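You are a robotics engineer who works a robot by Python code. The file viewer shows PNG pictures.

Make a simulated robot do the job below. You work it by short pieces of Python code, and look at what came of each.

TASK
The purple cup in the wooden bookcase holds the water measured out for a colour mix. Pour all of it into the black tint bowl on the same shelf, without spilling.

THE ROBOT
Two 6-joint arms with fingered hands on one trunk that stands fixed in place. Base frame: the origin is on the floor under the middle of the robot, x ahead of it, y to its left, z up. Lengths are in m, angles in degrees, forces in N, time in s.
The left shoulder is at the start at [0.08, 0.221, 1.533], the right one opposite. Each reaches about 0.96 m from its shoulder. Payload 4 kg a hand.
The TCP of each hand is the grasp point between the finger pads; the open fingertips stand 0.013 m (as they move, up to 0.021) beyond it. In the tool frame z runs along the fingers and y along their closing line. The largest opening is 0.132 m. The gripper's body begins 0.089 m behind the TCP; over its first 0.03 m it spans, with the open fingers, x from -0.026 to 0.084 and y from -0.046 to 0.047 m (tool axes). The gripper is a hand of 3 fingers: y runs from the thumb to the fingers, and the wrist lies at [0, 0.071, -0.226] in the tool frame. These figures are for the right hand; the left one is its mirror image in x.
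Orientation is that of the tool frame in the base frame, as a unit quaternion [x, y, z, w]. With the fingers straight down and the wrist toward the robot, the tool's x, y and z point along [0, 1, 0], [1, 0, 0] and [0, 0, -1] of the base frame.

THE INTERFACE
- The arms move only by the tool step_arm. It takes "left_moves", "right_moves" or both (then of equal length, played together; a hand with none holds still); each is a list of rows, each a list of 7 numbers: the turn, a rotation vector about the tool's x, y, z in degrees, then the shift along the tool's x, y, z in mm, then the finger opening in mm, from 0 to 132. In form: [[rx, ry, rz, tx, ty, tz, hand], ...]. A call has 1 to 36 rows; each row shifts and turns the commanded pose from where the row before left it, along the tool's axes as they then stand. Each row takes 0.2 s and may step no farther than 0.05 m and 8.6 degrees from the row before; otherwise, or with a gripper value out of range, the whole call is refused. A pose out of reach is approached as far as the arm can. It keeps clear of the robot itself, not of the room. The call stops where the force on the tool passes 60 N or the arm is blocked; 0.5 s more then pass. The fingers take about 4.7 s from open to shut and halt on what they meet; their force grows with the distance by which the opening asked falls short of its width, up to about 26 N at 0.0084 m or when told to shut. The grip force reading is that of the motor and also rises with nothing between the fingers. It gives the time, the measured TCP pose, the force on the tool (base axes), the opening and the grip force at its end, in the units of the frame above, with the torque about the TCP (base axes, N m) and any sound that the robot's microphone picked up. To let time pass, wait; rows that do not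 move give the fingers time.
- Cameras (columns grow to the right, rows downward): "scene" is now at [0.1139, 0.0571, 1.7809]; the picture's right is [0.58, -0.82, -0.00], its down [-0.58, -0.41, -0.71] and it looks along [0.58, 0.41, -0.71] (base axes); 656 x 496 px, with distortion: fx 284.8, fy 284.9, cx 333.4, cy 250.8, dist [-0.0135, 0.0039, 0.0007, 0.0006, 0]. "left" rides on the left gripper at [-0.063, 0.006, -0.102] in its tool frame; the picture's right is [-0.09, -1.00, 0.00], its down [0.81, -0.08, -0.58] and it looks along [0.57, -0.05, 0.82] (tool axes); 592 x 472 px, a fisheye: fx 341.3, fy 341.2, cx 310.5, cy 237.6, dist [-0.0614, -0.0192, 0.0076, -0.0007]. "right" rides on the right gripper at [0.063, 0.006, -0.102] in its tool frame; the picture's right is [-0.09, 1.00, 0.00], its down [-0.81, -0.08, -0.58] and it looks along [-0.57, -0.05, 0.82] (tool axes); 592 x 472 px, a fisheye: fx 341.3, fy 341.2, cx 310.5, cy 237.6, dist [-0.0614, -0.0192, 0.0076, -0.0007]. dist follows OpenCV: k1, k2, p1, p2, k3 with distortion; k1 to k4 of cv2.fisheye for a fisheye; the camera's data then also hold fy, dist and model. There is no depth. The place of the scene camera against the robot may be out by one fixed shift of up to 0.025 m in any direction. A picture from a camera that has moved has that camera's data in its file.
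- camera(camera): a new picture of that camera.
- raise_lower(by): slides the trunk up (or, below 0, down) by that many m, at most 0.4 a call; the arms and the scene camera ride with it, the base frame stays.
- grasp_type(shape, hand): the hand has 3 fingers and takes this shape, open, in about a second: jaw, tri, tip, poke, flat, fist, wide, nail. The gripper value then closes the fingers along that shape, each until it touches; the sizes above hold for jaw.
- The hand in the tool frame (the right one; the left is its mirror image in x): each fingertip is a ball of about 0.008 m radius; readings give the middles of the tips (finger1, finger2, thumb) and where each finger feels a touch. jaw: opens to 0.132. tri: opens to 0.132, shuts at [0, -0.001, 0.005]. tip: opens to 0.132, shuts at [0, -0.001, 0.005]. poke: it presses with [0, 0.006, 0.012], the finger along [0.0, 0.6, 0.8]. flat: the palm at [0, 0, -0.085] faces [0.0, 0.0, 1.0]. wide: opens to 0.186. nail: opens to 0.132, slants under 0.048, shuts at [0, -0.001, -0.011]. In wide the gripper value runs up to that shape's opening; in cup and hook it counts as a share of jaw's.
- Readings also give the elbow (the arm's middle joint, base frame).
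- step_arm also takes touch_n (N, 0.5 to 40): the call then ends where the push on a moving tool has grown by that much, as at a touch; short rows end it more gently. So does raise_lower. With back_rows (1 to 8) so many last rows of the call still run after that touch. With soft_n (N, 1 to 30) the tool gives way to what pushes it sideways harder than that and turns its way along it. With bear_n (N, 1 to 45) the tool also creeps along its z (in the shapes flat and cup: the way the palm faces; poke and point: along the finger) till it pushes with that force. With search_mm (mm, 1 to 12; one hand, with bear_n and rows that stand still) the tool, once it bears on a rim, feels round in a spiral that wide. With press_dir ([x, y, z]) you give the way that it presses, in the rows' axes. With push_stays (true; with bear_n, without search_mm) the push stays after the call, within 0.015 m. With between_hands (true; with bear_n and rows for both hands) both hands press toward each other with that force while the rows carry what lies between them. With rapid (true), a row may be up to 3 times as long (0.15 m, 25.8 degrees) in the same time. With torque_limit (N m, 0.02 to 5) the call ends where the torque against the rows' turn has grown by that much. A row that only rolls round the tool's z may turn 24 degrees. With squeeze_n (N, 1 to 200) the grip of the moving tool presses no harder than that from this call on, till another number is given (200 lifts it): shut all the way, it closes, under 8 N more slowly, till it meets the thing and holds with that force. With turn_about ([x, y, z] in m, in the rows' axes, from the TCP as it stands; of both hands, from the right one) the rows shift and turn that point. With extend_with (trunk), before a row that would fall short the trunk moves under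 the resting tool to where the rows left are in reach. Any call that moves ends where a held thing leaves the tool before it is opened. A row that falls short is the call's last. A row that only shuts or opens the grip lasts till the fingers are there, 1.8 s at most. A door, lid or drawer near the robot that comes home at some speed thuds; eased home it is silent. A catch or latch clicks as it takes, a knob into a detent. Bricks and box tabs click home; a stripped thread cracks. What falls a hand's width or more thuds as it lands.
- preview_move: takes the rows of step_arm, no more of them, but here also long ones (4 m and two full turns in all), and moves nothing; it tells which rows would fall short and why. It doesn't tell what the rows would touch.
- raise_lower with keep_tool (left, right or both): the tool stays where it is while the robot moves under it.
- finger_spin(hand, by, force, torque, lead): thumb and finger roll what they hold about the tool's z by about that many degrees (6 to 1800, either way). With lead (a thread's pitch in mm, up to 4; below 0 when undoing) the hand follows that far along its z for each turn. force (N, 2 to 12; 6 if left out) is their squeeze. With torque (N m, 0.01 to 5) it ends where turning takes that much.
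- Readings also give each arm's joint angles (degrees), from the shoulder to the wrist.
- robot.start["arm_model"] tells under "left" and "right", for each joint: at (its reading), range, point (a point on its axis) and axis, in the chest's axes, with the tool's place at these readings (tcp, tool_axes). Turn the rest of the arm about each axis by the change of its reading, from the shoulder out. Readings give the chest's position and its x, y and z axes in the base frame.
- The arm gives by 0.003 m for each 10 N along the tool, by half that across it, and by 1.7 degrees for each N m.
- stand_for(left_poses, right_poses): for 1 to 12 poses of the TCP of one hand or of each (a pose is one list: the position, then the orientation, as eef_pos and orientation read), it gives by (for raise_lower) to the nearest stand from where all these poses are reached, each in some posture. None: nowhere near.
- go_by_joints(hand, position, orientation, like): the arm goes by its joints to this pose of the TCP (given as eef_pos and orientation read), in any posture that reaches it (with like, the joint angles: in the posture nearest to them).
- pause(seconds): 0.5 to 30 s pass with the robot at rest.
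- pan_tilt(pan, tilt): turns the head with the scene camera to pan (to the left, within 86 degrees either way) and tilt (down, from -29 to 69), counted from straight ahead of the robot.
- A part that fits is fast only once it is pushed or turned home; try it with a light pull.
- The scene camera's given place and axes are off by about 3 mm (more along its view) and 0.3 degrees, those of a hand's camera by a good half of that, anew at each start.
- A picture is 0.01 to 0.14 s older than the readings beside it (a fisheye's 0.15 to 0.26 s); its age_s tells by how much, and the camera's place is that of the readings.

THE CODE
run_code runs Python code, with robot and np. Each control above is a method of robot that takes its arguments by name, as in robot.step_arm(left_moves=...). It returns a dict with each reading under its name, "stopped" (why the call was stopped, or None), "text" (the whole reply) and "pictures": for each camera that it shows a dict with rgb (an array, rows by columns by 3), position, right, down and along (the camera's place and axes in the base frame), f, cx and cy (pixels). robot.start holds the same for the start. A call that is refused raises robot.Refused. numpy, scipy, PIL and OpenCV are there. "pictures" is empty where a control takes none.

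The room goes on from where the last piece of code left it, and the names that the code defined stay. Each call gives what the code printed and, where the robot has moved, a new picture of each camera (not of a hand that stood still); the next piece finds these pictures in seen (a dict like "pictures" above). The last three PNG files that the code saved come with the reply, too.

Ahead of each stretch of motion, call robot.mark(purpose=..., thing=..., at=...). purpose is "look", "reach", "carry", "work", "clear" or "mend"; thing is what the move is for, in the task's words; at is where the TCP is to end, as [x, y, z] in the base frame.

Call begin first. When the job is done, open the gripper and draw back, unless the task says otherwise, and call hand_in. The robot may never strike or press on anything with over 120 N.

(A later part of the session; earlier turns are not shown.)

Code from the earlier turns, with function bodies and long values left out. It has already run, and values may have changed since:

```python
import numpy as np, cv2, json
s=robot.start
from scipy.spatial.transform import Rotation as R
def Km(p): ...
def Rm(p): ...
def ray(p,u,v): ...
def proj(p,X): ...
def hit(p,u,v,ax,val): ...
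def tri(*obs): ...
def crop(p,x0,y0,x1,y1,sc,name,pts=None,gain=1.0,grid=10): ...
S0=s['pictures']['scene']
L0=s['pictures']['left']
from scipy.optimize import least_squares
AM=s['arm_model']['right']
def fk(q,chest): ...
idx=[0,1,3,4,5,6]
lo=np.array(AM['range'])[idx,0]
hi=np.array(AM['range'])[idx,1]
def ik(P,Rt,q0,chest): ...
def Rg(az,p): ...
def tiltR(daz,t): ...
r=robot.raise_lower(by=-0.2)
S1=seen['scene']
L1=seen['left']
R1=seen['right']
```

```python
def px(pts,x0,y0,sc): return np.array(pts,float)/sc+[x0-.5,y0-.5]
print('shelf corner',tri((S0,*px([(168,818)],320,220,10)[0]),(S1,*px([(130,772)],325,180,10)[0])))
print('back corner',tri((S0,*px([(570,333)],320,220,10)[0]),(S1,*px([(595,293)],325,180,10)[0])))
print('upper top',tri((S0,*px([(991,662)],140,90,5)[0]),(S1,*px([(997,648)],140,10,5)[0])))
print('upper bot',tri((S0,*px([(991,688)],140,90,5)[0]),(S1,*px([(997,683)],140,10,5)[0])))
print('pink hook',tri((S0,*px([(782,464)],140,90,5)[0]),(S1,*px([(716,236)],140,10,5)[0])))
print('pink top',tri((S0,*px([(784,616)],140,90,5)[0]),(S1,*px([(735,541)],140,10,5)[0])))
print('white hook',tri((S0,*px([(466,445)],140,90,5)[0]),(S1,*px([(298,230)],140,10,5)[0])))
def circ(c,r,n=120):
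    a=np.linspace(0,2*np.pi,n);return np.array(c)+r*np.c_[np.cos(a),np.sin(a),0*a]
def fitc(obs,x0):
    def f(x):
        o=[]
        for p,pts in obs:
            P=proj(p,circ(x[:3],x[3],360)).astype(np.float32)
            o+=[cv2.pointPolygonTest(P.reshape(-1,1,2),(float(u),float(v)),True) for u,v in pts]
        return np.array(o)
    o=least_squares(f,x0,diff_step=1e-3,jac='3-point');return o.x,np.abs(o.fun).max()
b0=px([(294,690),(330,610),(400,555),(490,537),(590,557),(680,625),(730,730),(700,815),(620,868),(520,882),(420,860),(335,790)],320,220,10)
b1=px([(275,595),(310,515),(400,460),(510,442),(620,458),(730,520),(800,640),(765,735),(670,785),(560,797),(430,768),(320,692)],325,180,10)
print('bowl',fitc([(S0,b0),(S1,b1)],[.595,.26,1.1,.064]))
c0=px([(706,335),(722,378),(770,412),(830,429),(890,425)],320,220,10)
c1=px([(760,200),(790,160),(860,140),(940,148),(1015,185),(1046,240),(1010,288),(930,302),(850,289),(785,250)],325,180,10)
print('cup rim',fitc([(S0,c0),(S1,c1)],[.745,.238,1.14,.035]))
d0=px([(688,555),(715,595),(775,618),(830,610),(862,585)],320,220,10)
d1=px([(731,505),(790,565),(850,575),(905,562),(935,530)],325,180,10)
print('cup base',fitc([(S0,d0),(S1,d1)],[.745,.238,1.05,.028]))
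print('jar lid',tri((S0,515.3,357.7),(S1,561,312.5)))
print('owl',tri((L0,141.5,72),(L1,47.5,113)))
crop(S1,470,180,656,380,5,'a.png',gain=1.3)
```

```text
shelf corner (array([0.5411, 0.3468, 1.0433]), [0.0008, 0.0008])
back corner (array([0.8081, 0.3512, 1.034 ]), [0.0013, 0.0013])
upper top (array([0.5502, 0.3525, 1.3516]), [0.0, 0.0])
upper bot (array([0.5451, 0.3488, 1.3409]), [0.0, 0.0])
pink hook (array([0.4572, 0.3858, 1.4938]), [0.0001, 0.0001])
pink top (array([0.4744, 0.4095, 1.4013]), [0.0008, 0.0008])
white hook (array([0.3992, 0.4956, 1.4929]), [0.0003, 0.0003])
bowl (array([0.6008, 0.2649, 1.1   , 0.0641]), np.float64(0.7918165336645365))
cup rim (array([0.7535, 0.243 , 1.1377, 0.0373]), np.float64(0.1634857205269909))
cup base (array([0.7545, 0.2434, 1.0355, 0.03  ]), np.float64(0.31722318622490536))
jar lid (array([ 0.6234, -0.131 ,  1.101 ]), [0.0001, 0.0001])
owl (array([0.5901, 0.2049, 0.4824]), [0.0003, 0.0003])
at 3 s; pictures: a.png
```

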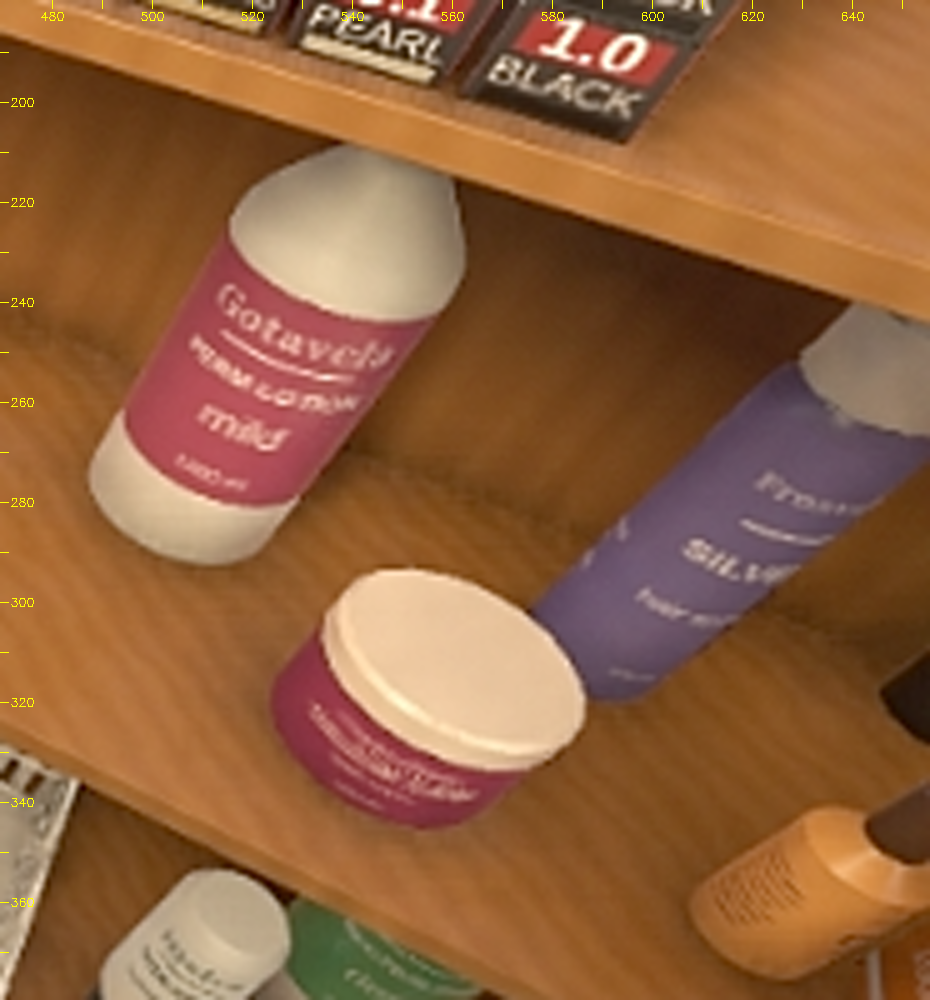

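```python
crop(L1,0,0,300,240,4,'a.png',gain=1.3)
def pose(r,h='right'): return np.array(r[h+'_eef_pos']),R.from_quat(r[h+'_orientation']).as_matrix()
Pl,Rl=pose(r,'left')
tips=Pl+np.array(r['left_fingertips'])@Rl.T
pp=proj(S1,np.vstack([tips,L1['position'],R1['position']]));print(pp)
crop(S1,300,330,500,496,6,'b.png',gain=1.3,pts=pp)
print('water',[hit(S0,399.5,257.8,2,z)-[.754,.243,0] for z in (1.08,1.09,1.10,1.11)])
e1=px([(90,475),(110,520),(160,555),(215,564),(262,545)],470,180,5)
H=np.array([hit(S1,u,v,2,1.038) for u,v in e1]);o=least_squares(lambda x:np.hypot(*(H[:,:2]-x[:2]).T)-x[2],[.72,-.03,.04]);print('bottle',o.x)
```

```text
[[352.286  385.3654]
 [346.1105 381.2181]
 [322.8337 424.638 ]
 [356.2399 401.9876]
 [468.6    484.465 ]]
water [array([0.0349, 0.0156, 1.08  ]), array([0.0253, 0.0127, 1.09  ]), array([0.0157, 0.0099, 1.1   ]), array([0.006, 0.007, 1.11 ])]
bottle [ 0.7189 -0.0311  0.0401]
at 3 s; pictures: a.png, b.png
```

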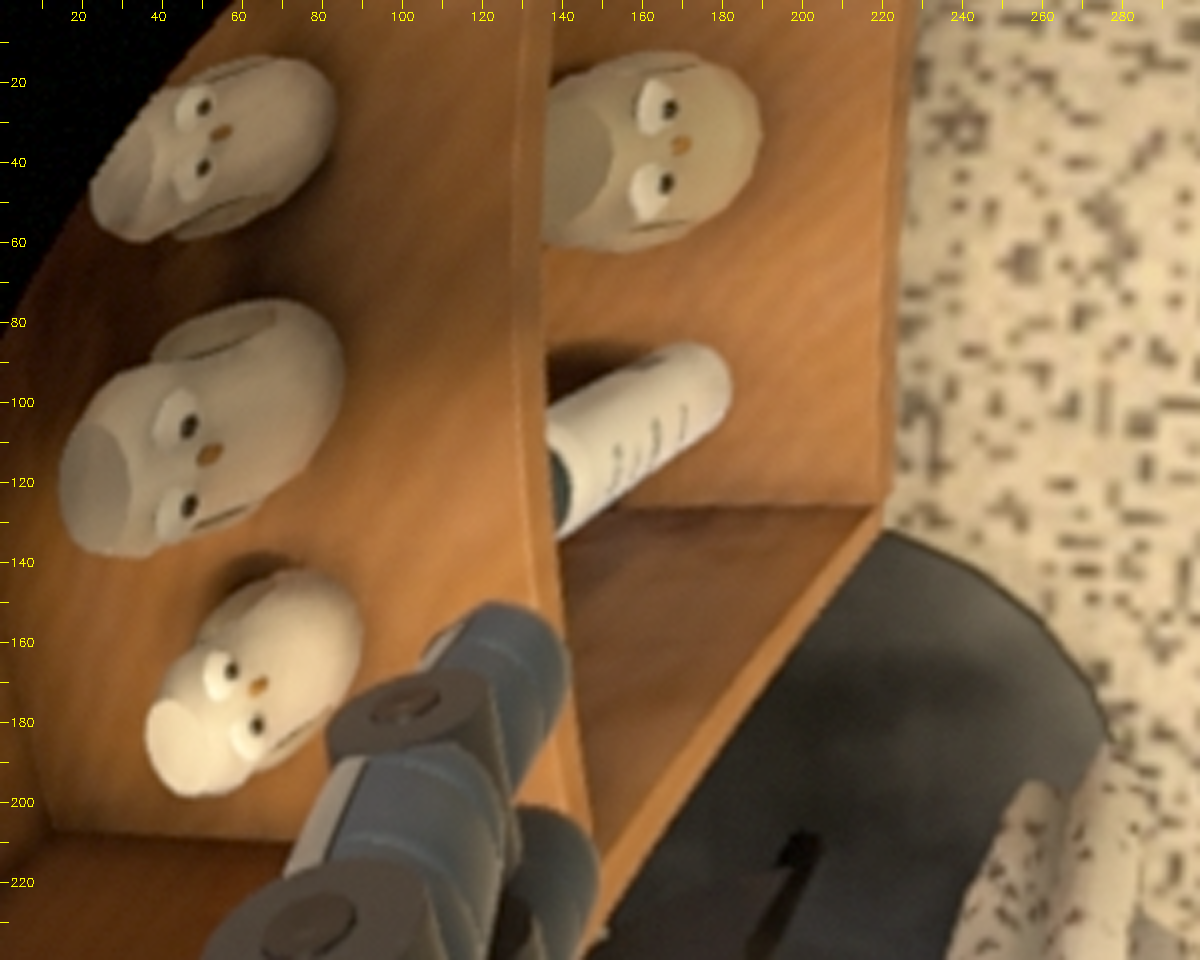

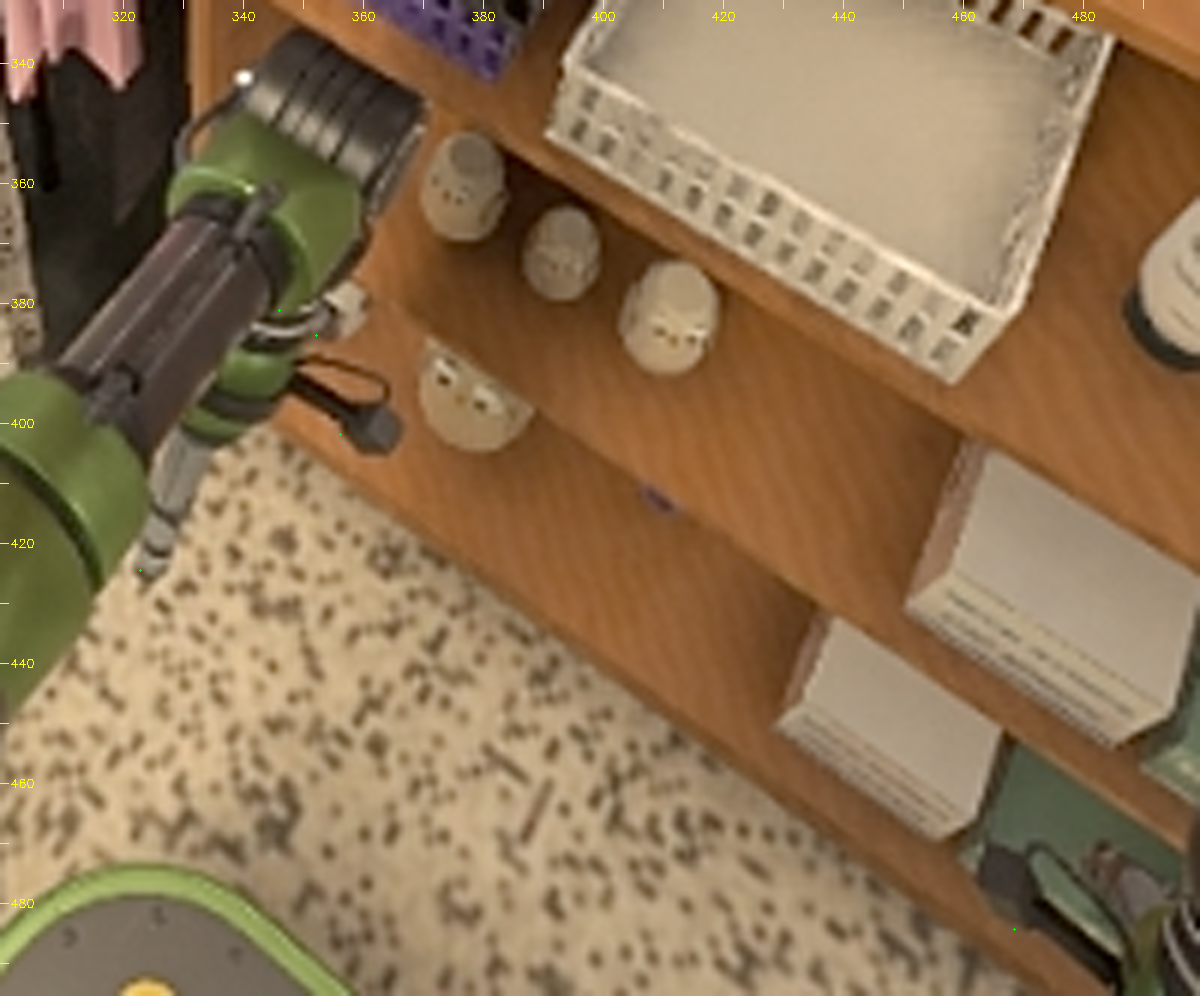

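```python
print('bottom corner',tri((L0,*px([(952,416)],0,0,4)[0]),(L1,*px([(874,507)],0,0,4)[0])))
for a,b,c in [((570,290),(209,455),(450,190)),((581,81),(222,133),(555,262)),((826,131),(681,146),(459,398))]:
    X,e=tri((L0,*px([a],0,0,4)[0]),(L1,*px([b],0,0,4)[0]));print(X,e,proj(S1,X),px([c],300,330,6))
Pr,Rr=pose(r)
o=least_squares(lambda x:np.r_[proj(S1,Pl+Rl@(x*[-1,1,1]))[0]-[361,400.3],proj(S1,Pr+Rr@x)[0]-[466,476.5]],[.07,0,-.11]);print('cam body',o.x,o.fun)
W=dict(front=.540,back=.803,left=.347,right=-.43,floor=1.038,ceil=1.338,cup=np.array([.752,.241]),bowl=np.array([.599,.263]),bz=1.100,br=.065)
def seg(a,b,r,n): return np.c_[np.linspace(a,b,n),np.linspace(*(r if isinstance(r,tuple) else (r,r)),n)]
def hand_sph(w):
    h=w/2+.008;k=max(h+.004,.045);S=[]
    for x,sg in((.012,1),(-.012,1),(0,-1)):
        S+=[seg([x,sg*h,.011],[x,sg*k,-.035],(.009,.012),5),seg([x,sg*k,-.035],[x,sg*.036,-.092],(.012,.014),5)]
    for y in(-.022,0,.022): S+=[seg([0,y,-.11],[0,y,-.13],.032,2)]
    S+=[seg([.03,.006,-.125],[.06,.006,-.118],.016,3),[[.075,.007,-.116,.027]],seg([0,0,-.145],[0,.071,-.226],.042,4),[[0,.071,-.226,.06]]]
    return np.vstack(S)
def box(P,a,b):
    a=np.array(a);b=np.array(b);q=np.abs(P-(a+b)/2)-(b-a)/2
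    return np.linalg.norm(np.maximum(q,0),axis=1)+np.minimum(q.max(1),0)
def cyl(P,c,r,z0,z1):
    q=np.c_[np.hypot(*(P[:,:2]-c).T)-r,np.abs(P[:,2]-(z0+z1)/2)-(z1-z0)/2]
    return np.linalg.norm(np.maximum(q,0),axis=1)+np.minimum(q.max(1),0)
def obst(P):
    return dict(below=box(P,[W['front'],-.46,0],[.9,.37,W['floor']]),above=box(P,[W['front'],-.46,W['ceil']],[.9,.37,1.7]),
      left=box(P,[W['front']-.005,W['left'],0],[.9,.37,1.7]),back=W['back']-P[:,0],bowl=cyl(P,W['bowl'],W['br'],1.0,W['bz']),
      bottle=cyl(P,np.array([.717,-.033]),.042,1.0,1.29),jar=cyl(P,np.array([.622,-.133]),.05,1.0,1.105),
      stuff=box(P,[W['front'],-.46,1],[.9,-.2,1.3]),capes=cyl(P,np.array([.55,.55]),.21,.4,1.5))
def body(q,ch,w):
    p,Rt,J=fk(q,ch);H=hand_sph(w)
    return np.vstack([np.c_[p+H[:,:3]@Rt.T,H[:,3]],seg(J[3],J[5],(.06,.042),7)])
def clear(B,top=3):
    d={k:(round(float((v-B[:,3]).min()),3),int((v-B[:,3]).argmin())) for k,v in obst(B[:,:3]).items()}
    return sorted(d.items(),key=lambda t:t[1])[:top]
ch=np.array(r['chest position'])
for az in (18,24,30):
  for p in (18,24,30):
    G=np.r_[W['cup'],W['floor']+.063];q,e=ik(G,Rg(az,p),[-30,44,0,80,44,-63,68],ch)
    print(az,p,q.round(),clear(body(q,ch,.1),4))
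```

```text
bottom corner (array([0.5318, 0.3499, 0.0767]), [0.0015, 0.0015])
[0.5948 0.2072 0.4716] [0.0007, 0.0007] [[372.7736 363.6658]] [[374.5    361.1667]]
[0.6001 0.1277 0.459 ] [0.0012, 0.0012] [[391.0323 375.549 ]] [[392.     373.1667]]
[0.5897 0.1581 0.183 ] [0.0009, 0.0009] [[375.4607 397.3868]] [[376.     395.8333]]
cam body [ 0.0711  0.015  -0.1073] [-0.401   0.5109  0.3038 -0.4543]
18 18 [-34.  39.   0.  76.  36. -46.  69.] [('bowl', (0.003, 30)), ('back', (0.011, 0)), ('below', (0.039, 10)), ('left', (0.039, 20))]
18 24 [-34.  41.   0.  75.  33. -52.  75.] [('back', (0.01, 0)), ('bowl', (0.014, 30)), ('below', (0.039, 10)), ('left', (0.039, 20))]
18 30 [-33.  44.   0.  74.  32. -57.  80.] [('back', (0.009, 0)), ('bowl', (0.024, 30)), ('below', (0.038, 10)), ('left', (0.039, 20))]
24 18 [-32.  39.   0.  75.  45. -50.  61.] [('bowl', (0.003, 30)), ('back', (0.005, 0)), ('below', (0.039, 10)), ('left', (0.04, 20))]
24 24 [-31.  42.   0.  74.  41. -56.  67.] [('back', (0.005, 0)), ('bowl', (0.014, 30)), ('below', (0.039, 10)), ('left', (0.04, 20))]
24 30 [-31.  44.   0.  73.  39. -61.  73.] [('back', (0.004, 0)), ('bowl', (0.024, 30)), ('below', (0.038, 10)), ('left', (0.04, 20))]
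30 18 [-29.  40.   0.  73.  52. -55.  54.] [('back', (0.001, 0)), ('bowl', (0.005, 30)), ('below', (0.039, 10)), ('left', (0.042, 20))]
30 24 [-29.  43.   0.  73.  48. -60.  61.] [('back', (0.0, 0)), ('bowl', (0.015, 30)), ('below', (0.039, 10)), ('left', (0.042, 20))]
30 30 [-29.  46.   0.  71.  46. -65.  66.] [('back', (-0.0, 0)), ('bowl', (0.022, 26)), ('below', (0.038, 10)), ('left', (0.042, 20))]
at 3 s; pictures: none, as the robot has not moved
```

```python
def rows_from(P0,R0_,poses,ws):
    out=[]
    for (P,Rt),w in zip(poses,ws):
        out.append([*np.degrees(R.from_matrix(R0_.T@Rt).as_rotvec()),*(1000*R0_.T@(P-P0)),w]);P0,R0_=P,Rt
    return np.round(out,3).tolist()
def stats(rows):
    a=np.array(rows);return len(a),np.linalg.norm(a[:,:3],axis=1).max().round(2),np.linalg.norm(a[:,3:6],axis=1).max().round(1)
from scipy.special import comb
def bez(C,t):
    n=len(C)-1;t=np.asarray(t)[:,None];k=np.arange(n+1);return (comb(n,k)*t**k*(1-t)**(n-k))@np.array(C)
def ease(n,a=.25):
    t=(np.arange(n)+.5)/n;v=np.minimum(1,np.minimum(t,1-t)/a);return np.cumsum(v)/v.sum()
q0=np.array(r['right_joint angles'])
Ppre=np.array([.545,.135,1.165]);Rpre=Rg(26,26)
qp,e=ik(Ppre,Rpre,[-30,30,0,130,40,-80,85],ch);print(qp,e,clear(body(qp,ch,.1)))
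ts=np.linspace(0,1,26)
def mk(x):
    C=np.linspace(q0,qp,6);C[1:5][:,idx]+=x.reshape(4,6);return C
def cost(x):
    Q=bez(mk(x),ts);o=[];Ps=[]
    for q in Q:
        B=body(q,ch,.12);D=np.min(list(obst(B[:,:3]).values()),0)-B[:,3]
        o.append(3*np.maximum(0,.045-D));Ps.append(fk(q,ch)[0])
    Ps=np.array(Ps)
    return np.r_[np.concatenate(o),.002*np.diff(Q,axis=0).ravel(),np.diff(Ps,axis=0).ravel(),2*np.diff(Ps,2,axis=0).ravel(),.02*np.maximum(0,Q[:,3]-142),.02*np.maximum(0,-114.4-Q[:,5])]
o=least_squares(cost,np.zeros(24),max_nfev=30,x_scale=10)
Cq=mk(o.x)
tt=np.linspace(0,1,200);FF=[fk(q,ch) for q in bez(Cq,tt)]
ds=[np.hypot(np.linalg.norm(b[0]-a[0])/.05,np.degrees(R.from_matrix(a[1].T@b[1]).magnitude())/8.6) for a,b in zip(FF,FF[1:])]
sl=np.r_[0,np.cumsum(ds)];N=28
Q=bez(Cq,np.interp(ease(N,.18)*sl[-1],sl,tt))
poses=[fk(q,ch)[:2] for q in Q]
for q,(P,Rt) in list(zip(Q,poses))[::2]: print(q.round(),P.round(3),Rt[:,2].round(2),clear(body(q,ch,.12),1))
rows=rows_from(*pose(r),poses,np.interp(np.arange(N),[0,14,22,N],[132,132,100,100]));print(stats(rows))
print(robot.preview_move(right_moves=rows)['text'])
```

```text
[-33.0254  19.7842   0.     128.5477  33.8934 -83.4684  89.3788] 2.0806756364731762e-16 [('above', (0.051, 39)), ('bowl', (0.061, 20)), ('below', (0.102, 10))]
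[  -0.   -1.    0.   76.    0. -114.    0.] [ 0.364 -0.22   0.605] [ 0.01 -0.   -1.  ] [('below', (0.047, 44))]
[  -3.   -4.    0.   83.    1. -114.    4.] [ 0.37  -0.207  0.623] [ 0.08 -0.02 -1.  ] [('below', (0.058, 44))]
[  -8.   -8.    0.   94.    4. -114.   11.] [ 0.381 -0.18   0.663] [ 0.21 -0.03 -0.98] [('below', (0.077, 44))]
[ -14.  -11.    0.  107.    7. -114.   20.] [ 0.393 -0.145  0.717] [ 0.35 -0.02 -0.94] [('below', (0.07, 0))]
[ -20.  -12.    0.  117.   10. -113.   30.] [ 0.403 -0.11   0.773] [ 0.47  0.   -0.88] [('below', (0.062, 0))]
[ -25.  -13.    0.  125.   11. -111.   38.] [ 0.411 -0.076  0.829] [ 0.58  0.04 -0.81] [('below', (0.057, 0))]
[ -30.  -12.    0.  132.   13. -109.   46.] [ 0.418 -0.045  0.885] [ 0.67  0.08 -0.74] [('below', (0.055, 0))]
[ -33.  -11.    0.  137.   14. -106.   54.] [ 0.425 -0.015  0.938] [ 0.74  0.13 -0.66] [('below', (0.052, 0))]
[ -36.   -7.    0.  141.   15. -102.   61.] [0.434 0.013 0.989] [ 0.8   0.18 -0.58] [('below', (0.047, 0))]
[-37.  -3.   0. 141.  18. -98.  68.] [0.45  0.042 1.035] [ 0.83  0.22 -0.51] [('below', (0.044, 10))]
[-37.   3.   0. 140.  22. -93.  75.] [0.473 0.071 1.078] [ 0.84  0.27 -0.47] [('below', (0.05, 10))]
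[-35.  10.   0. 136.  27. -89.  81.] [0.504 0.1   1.117] [ 0.84  0.32 -0.45] [('below', (0.07, 10))]
[-34.  16.   0. 131.  31. -85.  86.] [0.53  0.122 1.148] [ 0.82  0.36 -0.44] [('bowl', (0.056, 20))]
[-33.  19.   0. 129.  34. -84.  89.] [0.543 0.134 1.163] [ 0.81  0.39 -0.44] [('above', (0.054, 39))]
(28, np.float64(5.31), np.float64(33.4))
every row is in reach
right fingertips at the last pose, as now bent (base frame): [[0.583, 0.071, 1.174], [0.573, 0.066, 1.152], [0.512, 0.202, 1.163]]
at 3 s; pictures: scene
```

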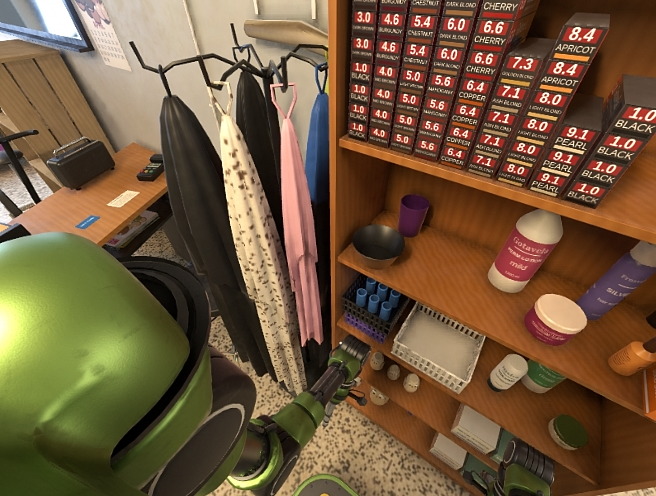

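```python
robot.mark(purpose="reach",thing="purple cup",at=Ppre.tolist())
r=robot.step_arm(right_moves=rows)
print(r['text'])
def err(r,P,Rt):
    p,q=pose(r);print('err mm',(1000*(p-P)).round(1),'deg',np.degrees(R.from_matrix(q@Rt.T).as_rotvec()).round(2))
err(r,Ppre,Rpre)
```

```text
time_s: 9.6
left_eef_pos: [0.3632, 0.2225, 0.602]
left_orientation: [0.707, 0.707, 0.0, 0.0]
left_ft_force: [0.2, -0.2, 0.1]
left_wrist_torque: [0.0, 0.02, -0.01]
left_width: 0.1319
left_finger_force: 0.1
left_shape: jaw
left_fingertips: [[-0.0116, 0.0741, 0.0053], [0.0124, 0.0732, 0.0044], [-0.0005, -0.075, 0.004]]
left_joint angles: [0.0, -0.6, 0.0, 74.9, 0.0, -114.3, 0.0]
left_elbow: [0.1125, 0.2228, 0.9563]
right_eef_pos: [0.544, 0.1335, 1.1662]
right_orientation: [0.825, 0.191, 0.518, -0.118]
right_ft_force: [0.4, -0.8, -0.9]
right_wrist_torque: [-0.01, 0.01, 0.0]
right_width: 0.101
right_finger_force: 0.0
right_shape: jaw
right_fingertips: [[0.0122, 0.0582, 0.0052], [-0.0112, 0.0572, 0.0057], [-0.0001, -0.0589, 0.005]]
right_joint angles: [-33.0, 19.4, 0.0, 129.6, 33.8, -83.9, 89.4]
right_elbow: [0.2136, -0.1332, 0.9933]
right joints allow a turn about the tool's z of: [70.0, -40.0]
trunk travel left (down, up): [-0.585, 0.255]
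chest position: [0.003, 0.0008, 1.3325]
chest axes: [[1.0, 0.0, -0.0019], [0.0, 1.0, -0.0007], [0.0019, 0.0007, 1.0]]
head pan, tilt: [35.2, 44.9]
err mm [-1.  -1.5  1.2] deg [-0.07 -0.26 -0.04]
at 10 s; pictures: scene, right
```

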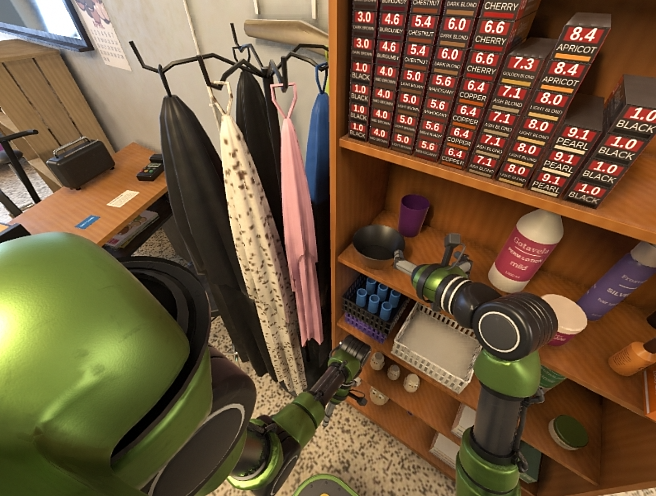

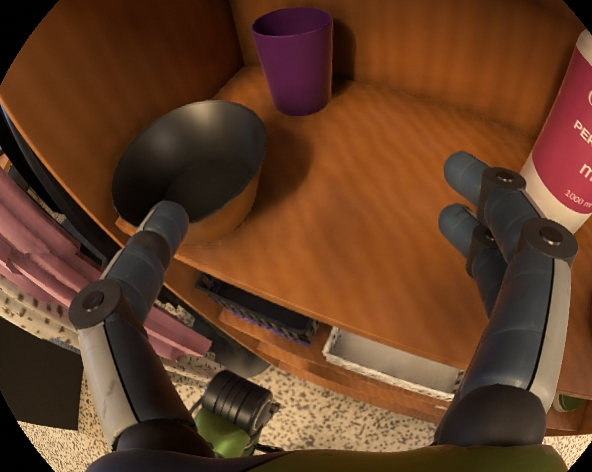

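```python
R2=robot.camera(camera='right')['pictures']['right'];S2=seen['scene']
model=np.vstack([circ([.7535,.243,1.1377],.0373,40),circ([.7545,.2434,1.037],.03,40),circ([.6008,.2649,1.1],.0641,60),np.linspace([.807,.35,1.038],[.807,0,1.038],40),np.linspace([.543,.35,1.038],[.543,0,1.038],40),np.linspace([.543,.35,1.038],[.807,.35,1.038],40)])
crop(R2,220,0,380,130,7,'a.png',gain=1.6,pts=proj(R2,model))
crop(R2,95,85,285,275,6,'b.png',gain=1.6,pts=proj(R2,model))
B=body(np.array(r['right_joint angles']),ch,.1)
crop(S2,370,210,580,400,5,'c.png',gain=1.3,pts=proj(S2,B[:,:3]))
```

```text
at 10 s; pictures: a.png, b.png, c.png
```

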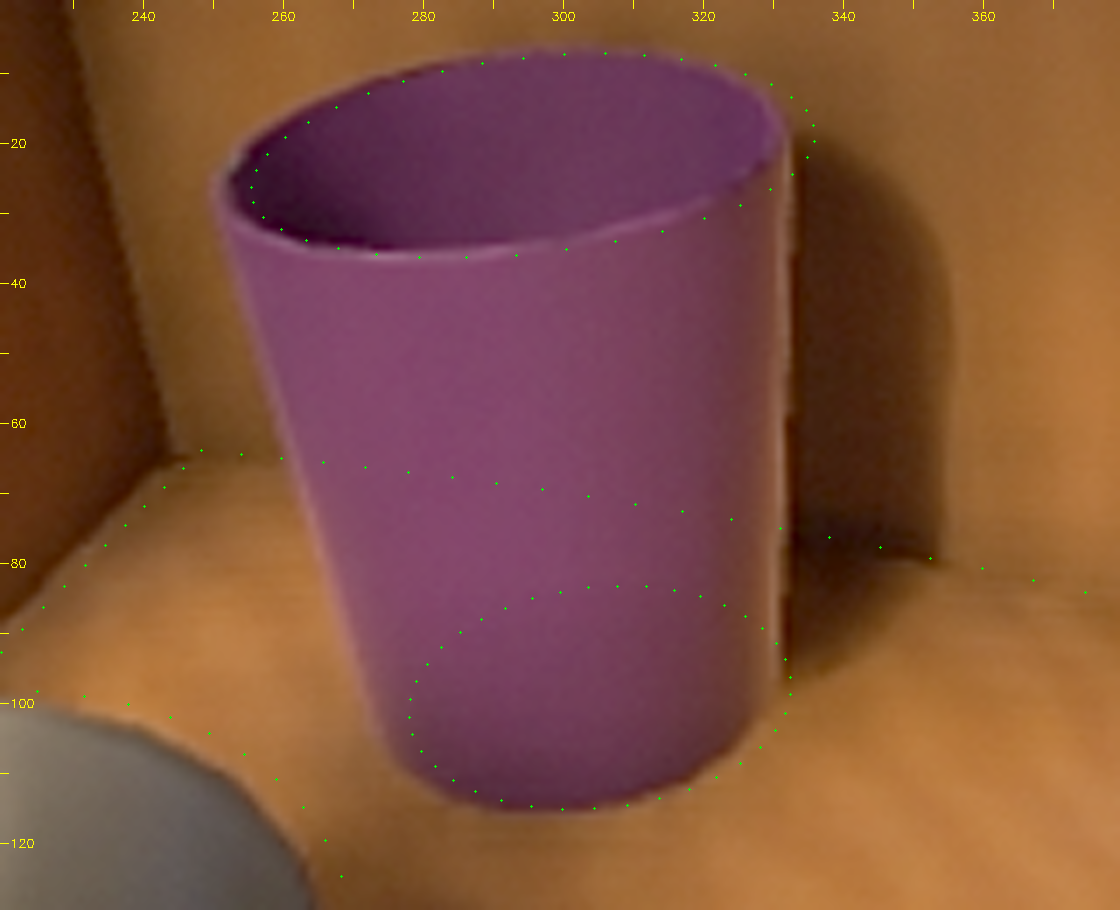

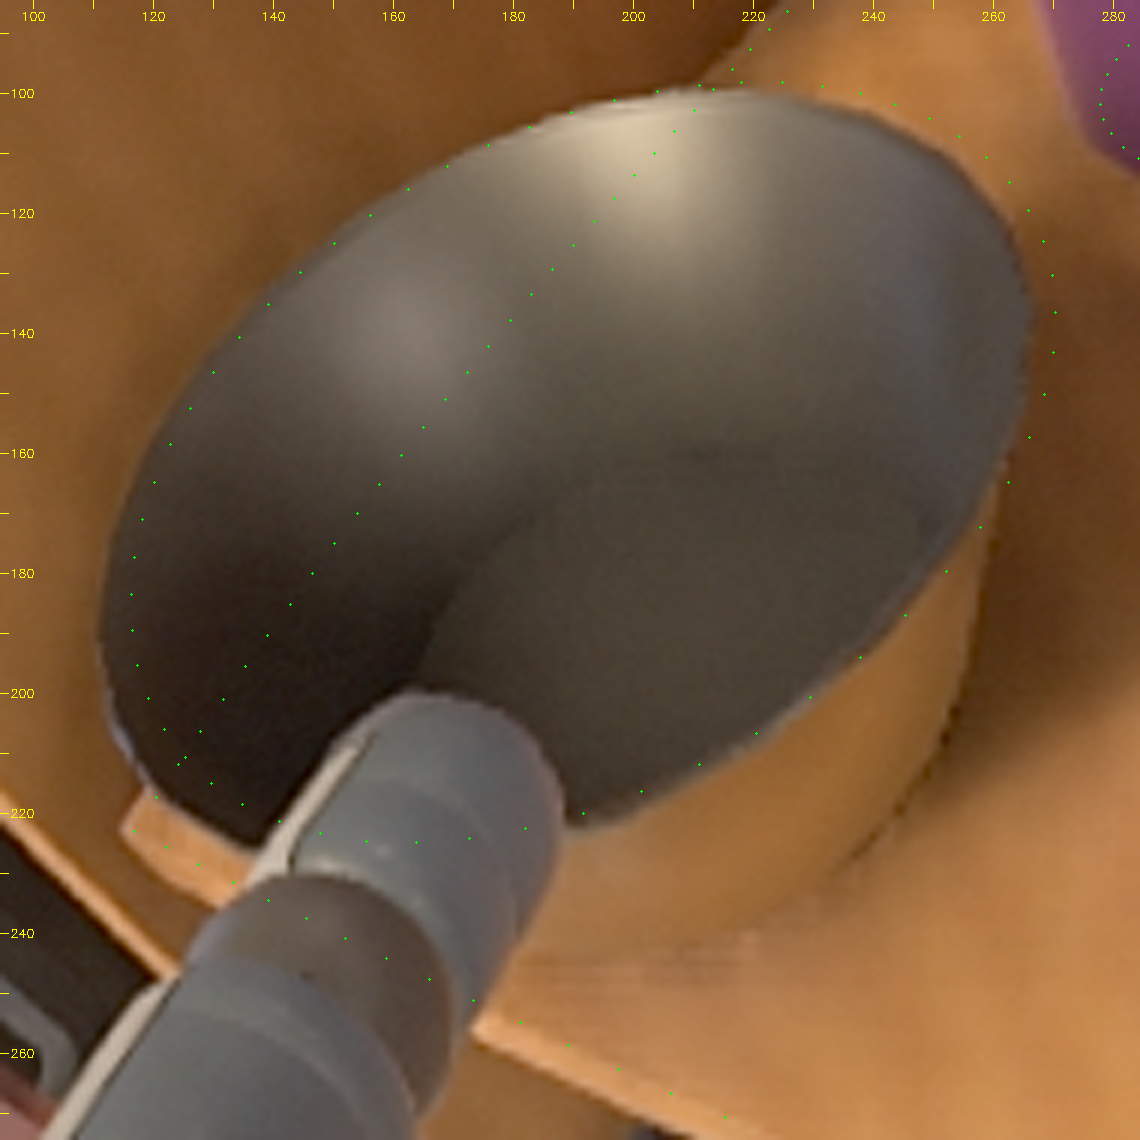

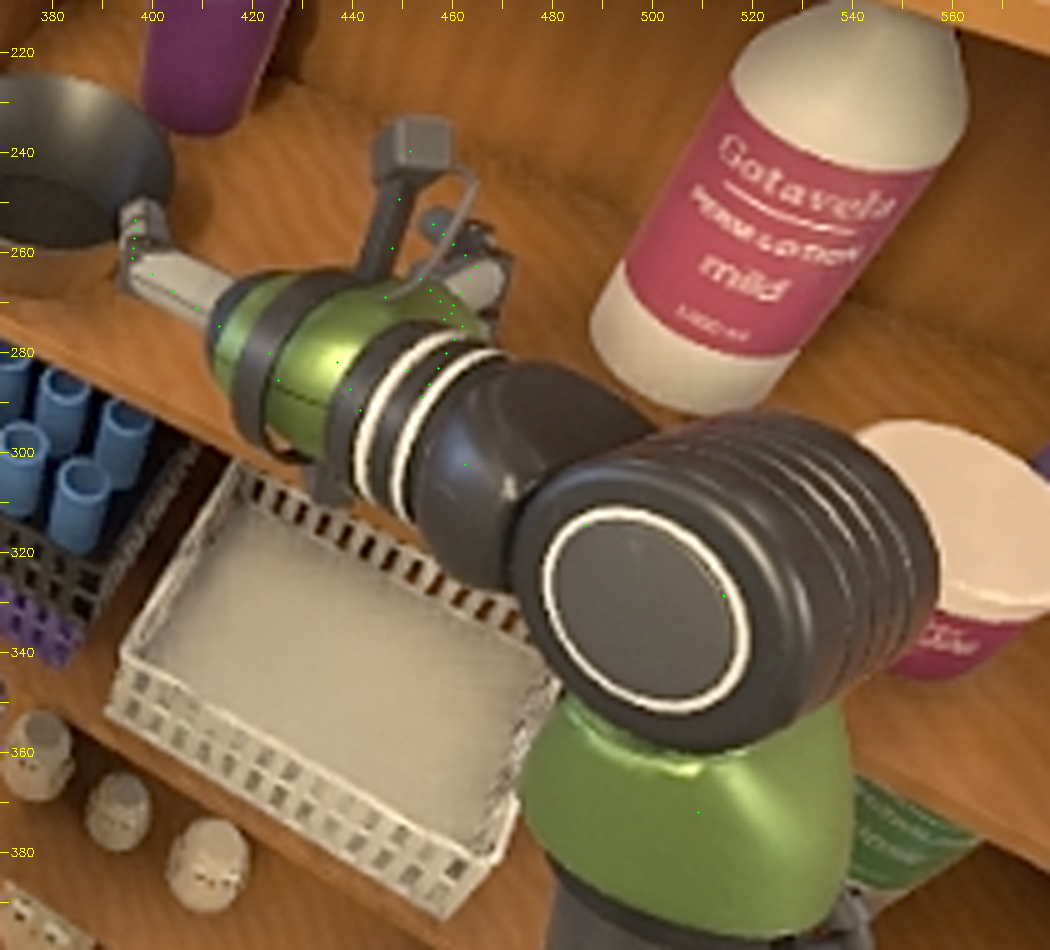

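```python
c2=px([(214,190),(250,135),(340,92),(450,60),(570,46),(690,58),(760,88),(788,135),(745,182),(660,220),(540,248),(420,260),(300,252),(235,225)],220,0,7)
b2=px([(98,630),(125,490),(210,350),(340,222),(500,130),(700,88),(860,108),(980,195),(1032,330),(998,470),(900,620),(760,738),(620,820),(230,842),(140,775)],95,85,6)
d2=px([(385,750),(440,795),(540,813),(640,802),(720,770),(770,720)],220,0,7)
def cres(p,pts,c,r_):
    P=proj(p,circ(c,r_,360)).astype(np.float32)
    return [cv2.pointPolygonTest(P.reshape(-1,1,2),(float(u),float(v)),True) for u,v in pts]
def f(x):
    off=x[12:15]-1;o=[]
    for k,(a,b,c) in enumerate([(c0,c1,c2),(d0,d1,d2),(b0,b1,b2)]):
        C=x[4*k:4*k+3];rr=x[4*k+3]
        o+=cres(S0,a,C-off,rr)+cres(S1,b,C-off,rr)+cres(R2,c,C,rr)
    return np.array(o)
o=least_squares(f,[.7535,.243,1.1377,.0373,.7545,.2434,1.037,.03,.6008,.2649,1.1,.0641,1,1,1],diff_step=3e-4,jac='3-point');print(o.x,np.abs(o.fun).max())
Pr,Rr=pose(r)
for uv in [(435,309.5),(432,303)]:
    o_,d_=ray(S2,*uv)
    print([(Rr.T@(o_+d_*t-Pr)).round(3).tolist() for t in np.arange(.42,.56,.02)])
crop(S2,400,260,480,330,12,'a.png',gain=1.6)
crop(S1,440,420,570,496,8,'b.png',gain=1.8)
crop(S1,400,260,480,330,12,'c.png',gain=1.6)
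```

```text
[0.7462 0.2436 1.1414 0.0373 0.747  0.2433 1.0427 0.0309 0.5955 0.2653 1.1024 0.0645 0.9939 1.0003 1.0033] 1.1645211668926525
[[-0.004, -0.018, -0.2], [-0.014, -0.013, -0.183], [-0.023, -0.009, -0.166], [-0.032, -0.004, -0.149], [-0.041, 0.001, -0.132], [-0.051, 0.006, -0.115], [-0.06, 0.011, -0.098], [-0.069, 0.015, -0.081]]
[[0.003, -0.023, -0.196], [-0.006, -0.018, -0.178], [-0.015, -0.013, -0.161], [-0.024, -0.009, -0.144], [-0.033, -0.004, -0.127], [-0.042, 0.0, -0.109], [-0.051, 0.005, -0.092], [-0.06, 0.009, -0.075]]
at 10 s; pictures: a.png, b.png, c.png
```

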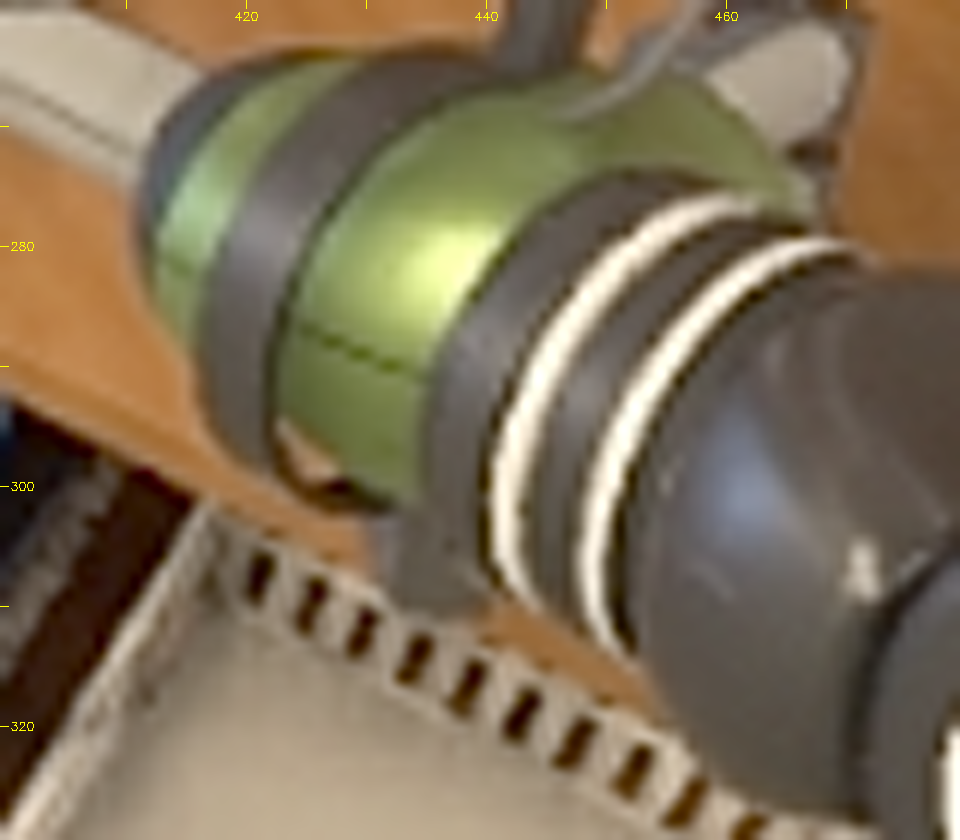

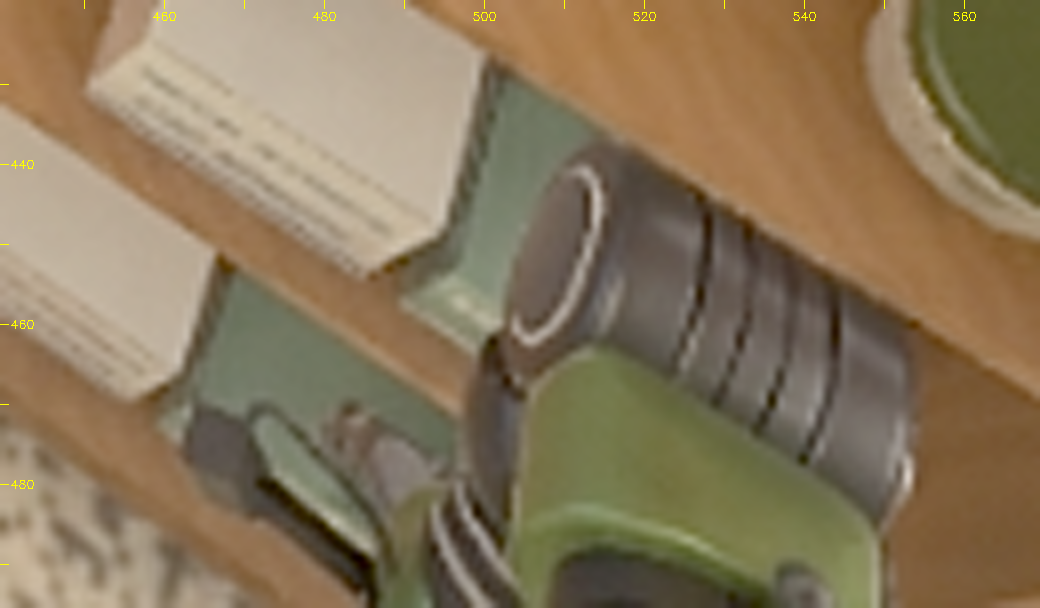

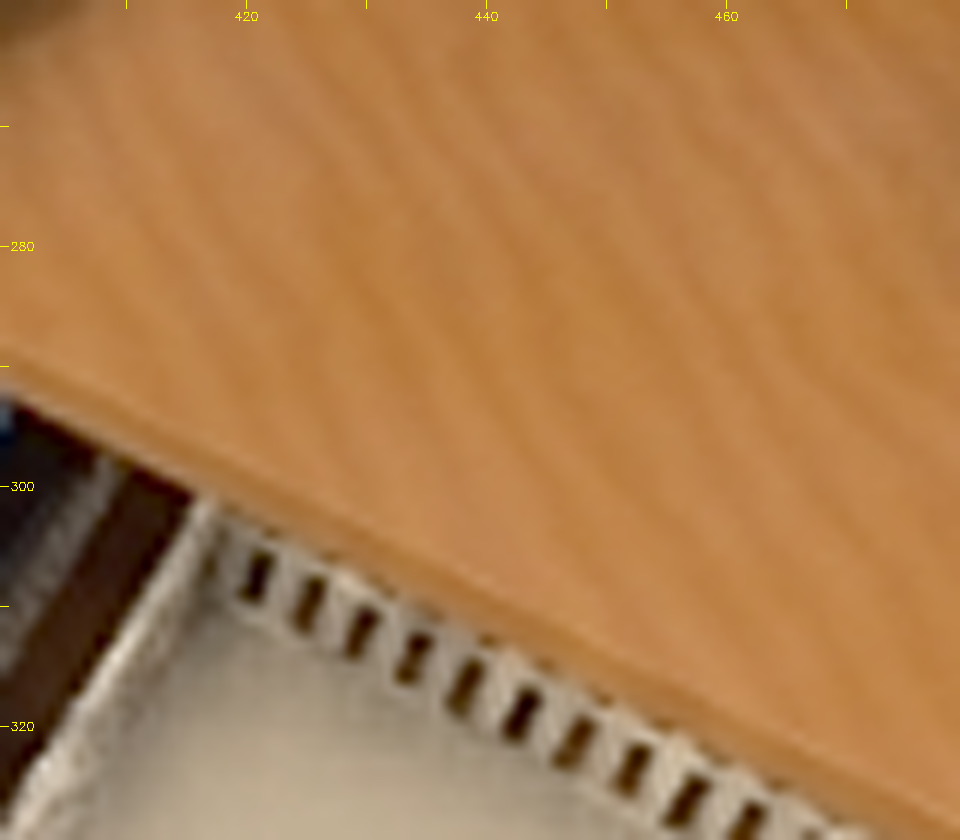

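```python
W.update(front=.537,back=.801,left=.348,floor=1.042,ceil=1.342,cup=np.array([.7467,.2434]),bowl=np.array([.5955,.2653]),bz=1.1025,br=.065)
def hand_sph(w):
    h=w/2+.008;k=h+.010;S=[]
    for x,sg in((.012,1),(-.012,1),(0,-1)):
        S+=[seg([x,sg*h,.005],[x,sg*k,-.03],(.009,.012),5),seg([x,sg*k,-.03],[x,sg*.036,-.092],(.012,.014),5)]
    for y in(-.022,0,.022): S+=[seg([0,y,-.11],[0,y,-.13],.032,2)]
    S+=[seg([.03,.006,-.12],[.06,.006,-.115],.014,3),[[.073,.007,-.113,.023]],seg([0,0,-.145],[0,.071,-.226],.042,4),[[0,.071,-.226,.065]],[[-.04,.005,-.11,.018]]]
    return np.vstack(S)
CH=.099;RT=.0373;RB=.0305;GH=.064
cupP=np.vstack([circ([0,0,z],RB+(RT-RB)*z/CH,25) for z in np.linspace(0,CH,12)])
def grasp(az,p):
    Rt=Rg(az,p);return np.r_[W['cup'],W['floor']+GH]-.003*Rt[:,2],Rt
def pourpose(az,p,daz,t,off,h):
    d=np.array([np.cos(np.radians(daz)),np.sin(np.radians(daz)),0]);T=tiltR(daz,t)
    lip=np.r_[W['bowl'],W['bz']+h]-off*d
    base=lip-T@(d*RT+[0,0,CH]);Rt=T@Rg(az,p)
    return base+T@[0,0,GH]-.003*Rt[:,2],Rt,base+cupP@T.T
for az in (16,20):
  for p in (28,33):
    q,e=ik(*grasp(az,p),[-30,44,0,80,44,-63,68],ch);print(az,p,q.round(),clear(body(q,ch,.096),4))
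p=32
for az,daz in [(20,110),(20,130),(20,150),(10,120),(35,125),(35,145)]:
    print('az',az,'daz',daz);q=[-36,34,0,112,34,-78,86]
    for t,off in [(0,.06),(30,.04),(55,.025),(75,.02),(95,.015),(115,.01)]:
        for h in np.arange(.01,.13,.003):
            P,Rt,C=pourpose(az,p,daz,t,off,h);H=hand_sph(.07)
            B=np.vstack([np.c_[P+H[:,:3]@Rt.T,H[:,3]],np.c_[C,0*C[:,0]]])
            if (obst(B[:,:3])['bowl']-B[:,3]).min()>.01:break
        q,e=ik(P,Rt,q,ch);print('  ',t,round(h,3),P.round(3),q.round(),round(e,3),clear(np.vstack([body(q,ch,.07),np.c_[C,0*C[:,0]]])))
```

```text
16 28 [-35.  42.   0.  76.  28. -55.  82.] [('bowl', (0.004, 45)), ('back', (0.023, 0)), ('left', (0.037, 24)), ('below', (0.043, 10))]
16 33 [-34.  45.   0.  74.  28. -60.  86.] [('bowl', (0.014, 45)), ('back', (0.022, 0)), ('left', (0.037, 24)), ('below', (0.044, 10))]
20 28 [-33.  43.   0.  76.  34. -58.  77.] [('bowl', (0.007, 45)), ('back', (0.019, 0)), ('left', (0.041, 24)), ('below', (0.043, 10))]
20 33 [-33.  45.   0.  74.  33. -62.  81.] [('bowl', (0.017, 45)), ('back', (0.018, 0)), ('left', (0.04, 24)), ('below', (0.044, 10))]
az 20 daz 110
   0 0.109 [0.626 0.173 1.178] [-34.  34.   0. 110.  28. -83.  94.] 0.0 [('bowl', (0.01, 60)), ('above', (0.015, 44)), ('below', (0.071, 53))]
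   30 0.055 [0.624 0.181 1.147] [-43.  35.   0. 105.   4. -93.  79.] 0.0 [('bowl', (0.011, 160)), ('below', (0.033, 60)), ('above', (0.043, 44))]
   55 0.046 [0.618 0.195 1.16 ] [-50.  39.   0.  97. -17. -99.  67.] 0.0 [('bowl', (0.011, 24)), ('capes', (0.052, 39)), ('below', (0.055, 60))]
   75 0.043 [0.614 0.206 1.173] [ -55.   41.    0.   90.  -34. -100.   57.] 0.0 [('bowl', (0.011, 24)), ('capes', (0.023, 39)), ('left', (0.031, 39))]
   95 0.037 [0.609 0.222 1.18 ] [-58.  42.   0.  82. -51. -99.  48.] 0.0 [('capes', (0.003, 39)), ('bowl', (0.011, 24)), ('left', (0.013, 39))]
   115 0.031 [0.601 0.241 1.181] [-61.  42.   0.  74. -66. -97.  41.] 0.0 [('capes', (-0.008, 39)), ('left', (0.007, 39)), ('bowl', (0.012, 27))]
az 20 daz 130
   0 0.109 [0.656 0.19  1.178] [-34.  37.   0. 103.  29. -79.  92.] 0.0 [('above', (-0.007, 44)), ('bowl', (0.01, 62)), ('below', (0.071, 53))]
   30 0.055 [0.65  0.196 1.147] [-41.  32.   0. 103.   6. -78.  74.] 0.0 [('bowl', (0.011, 162)), ('below', (0.033, 62)), ('above', (0.057, 44))]
   55 0.052 [0.641 0.208 1.165] [-47.  31.   0. 101. -13. -77.  61.] 0.0 [('bowl', (0.012, 24)), ('below', (0.061, 62)), ('capes', (0.064, 39))]
   75 0.049 [0.633 0.216 1.178] [-51.  30.   0.  99. -28. -73.  51.] 0.0 [('bowl', (0.011, 24)), ('capes', (0.046, 39)), ('left', (0.054, 39))]
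   95 0.058 [0.623 0.229 1.2  ] [-53.  29.   0.  97. -41. -68.  42.] 0.0 [('bowl', (0.012, 30)), ('capes', (0.036, 39)), ('left', (0.046, 39))]
   115 0.064 [0.61  0.245 1.214] [-54.  27.   0.  94. -55. -61.  34.] 0.0 [('bowl', (0.011, 30)), ('capes', (0.033, 39)), ('left', (0.044, 39))]
az 20 daz 150
   0 0.109 [0.677 0.216 1.178] [-35.  41.   0.  96.  28. -76.  91.] 0.0 [('above', (-0.018, 44)), ('bowl', (0.01, 63)), ('below', (0.071, 53))]
   30 0.055 [0.67  0.22  1.146] [-41.  31.   0.  98.  11. -63.  70.] 0.0 [('bowl', (0.011, 163)), ('below', (0.033, 63)), ('back', (0.073, 53))]
   55 0.064 [0.658 0.227 1.177] [-44.  27.   0.  99.  -2. -53.  55.] 0.0 [('bowl', (0.012, 31)), ('below', (0.07, 31)), ('left', (0.072, 333))]
   75 0.082 [0.648 0.233 1.21 ] [-45.  26.   0.  98. -10. -45.  42.] 0.0 [('bowl', (0.011, 31)), ('capes', (0.065, 39)), ('left', (0.065, 333))]
   95 0.097 [0.634 0.241 1.238] [-44.  25.   0.  97. -15. -35.  28.] 0.0 [('bowl', (0.011, 31)), ('above', (0.056, 0)), ('left', (0.056, 332))]
   115 0.106 [0.616 0.251 1.255] [-43.  25.   0.  95. -16. -24.  11.] 0.0 [('bowl', (0.012, 31)), ('above', (0.03, 75)), ('capes', (0.045, 331))]
az 10 daz 120
   0 0.109 [0.642 0.181 1.178] [-38.  36.   0. 107.  16. -78. 101.] 0.0 [('bowl', (0.01, 61)), ('above', (0.019, 39)), ('below', (0.071, 53))]
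   30 0.055 [0.638 0.188 1.147] [-46.  32.   0. 102.  -6. -78.  84.] 0.0 [('bowl', (0.011, 161)), ('below', (0.033, 61)), ('above', (0.073, 39))]
   55 0.052 [0.63  0.201 1.165] [-51.  33.   0.  98. -24. -79.  71.] 0.0 [('bowl', (0.012, 24)), ('capes', (0.052, 39)), ('left', (0.06, 39))]
   75 0.049 [0.624 0.211 1.178] [-54.  32.   0.  94. -39. -77.  61.] 0.0 [('bowl', (0.011, 24)), ('capes', (0.032, 39)), ('left', (0.04, 39))]
   95 0.058 [0.616 0.225 1.2  ] [-56.  32.   0.  91. -52. -74.  51.] 0.0 [('bowl', (0.012, 30)), ('capes', (0.02, 39)), ('left', (0.03, 39))]
   115 0.064 [0.606 0.243 1.214] [-57.  31.   0.  88. -65. -70.  42.] 0.0 [('bowl', (0.011, 30)), ('capes', (0.016, 39)), ('left', (0.028, 39))]
az 35 daz 125
   0 0.109 [0.649 0.184 1.178] [-28.  38.   0. 101.  46. -87.  81.] 0.0 [('above', (-0.021, 44)), ('bowl', (0.01, 61)), ('below', (0.071, 53))]
   30 0.055 [0.644 0.191 1.147] [-36.  37.   0. 102.  20. -94.  66.] 0.0 [('above', (0.009, 44)), ('bowl', (0.011, 161)), ('below', (0.033, 61))]
   55 0.046 [0.636 0.203 1.16 ] [-45.  37.   0. 101.  -4. -98.  53.] 0.0 [('bowl', (0.011, 24)), ('above', (0.042, 44)), ('below', (0.055, 61))]
   75 0.043 [0.629 0.213 1.173] [-50.  37.   0.  98. -23. -96.  42.] 0.0 [('bowl', (0.011, 24)), ('capes', (0.044, 39)), ('left', (0.052, 39))]
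   95 0.037 [0.619 0.227 1.18 ] [-55.  36.   0.  93. -41. -92.  34.] 0.0 [('bowl', (0.011, 24)), ('capes', (0.027, 39)), ('left', (0.038, 39))]
   115 0.031 [0.607 0.244 1.181] [-58.  34.   0.  88. -58. -86.  28.] 0.0 [('bowl', (0.012, 27)), ('capes', (0.019, 39)), ('left', (0.034, 39))]
az 35 daz 145
   0 0.109 [0.673 0.208 1.178] [-29.  42.   0.  94.  46. -84.  79.] 0.0 [('above', (-0.021, 44)), ('bowl', (0.01, 63)), ('bottle', (0.069, 44))]
   30 0.055 [0.666 0.213 1.147] [-36.  34.   0.  99.  24. -80.  59.] 0.0 [('bowl', (0.011, 163)), ('above', (0.033, 44)), ('below', (0.033, 63))]
   55 0.052 [0.654 0.221 1.165] [-41.  31.   0. 102.   5. -76.  45.] 0.0 [('bowl', (0.012, 24)), ('below', (0.061, 63)), ('above', (0.069, 44))]
   75 0.049 [0.645 0.228 1.178] [-45.  28.   0. 102.  -9. -69.  34.] 0.0 [('bowl', (0.011, 24)), ('below', (0.067, 31)), ('capes', (0.068, 39))]
   95 0.058 [0.631 0.237 1.2  ] [-47.  26.   0. 101. -21. -61.  24.] 0.0 [('bowl', (0.012, 30)), ('left', (0.059, 331)), ('capes', (0.061, 39))]
   115 0.064 [0.615 0.249 1.214] [-48.  24.   0. 100. -34. -50.  17.] 0.0 [('bowl', (0.011, 30)), ('capes', (0.046, 330)), ('left', (0.048, 331))]
at 10 s; pictures: none, as the robot has not moved
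```

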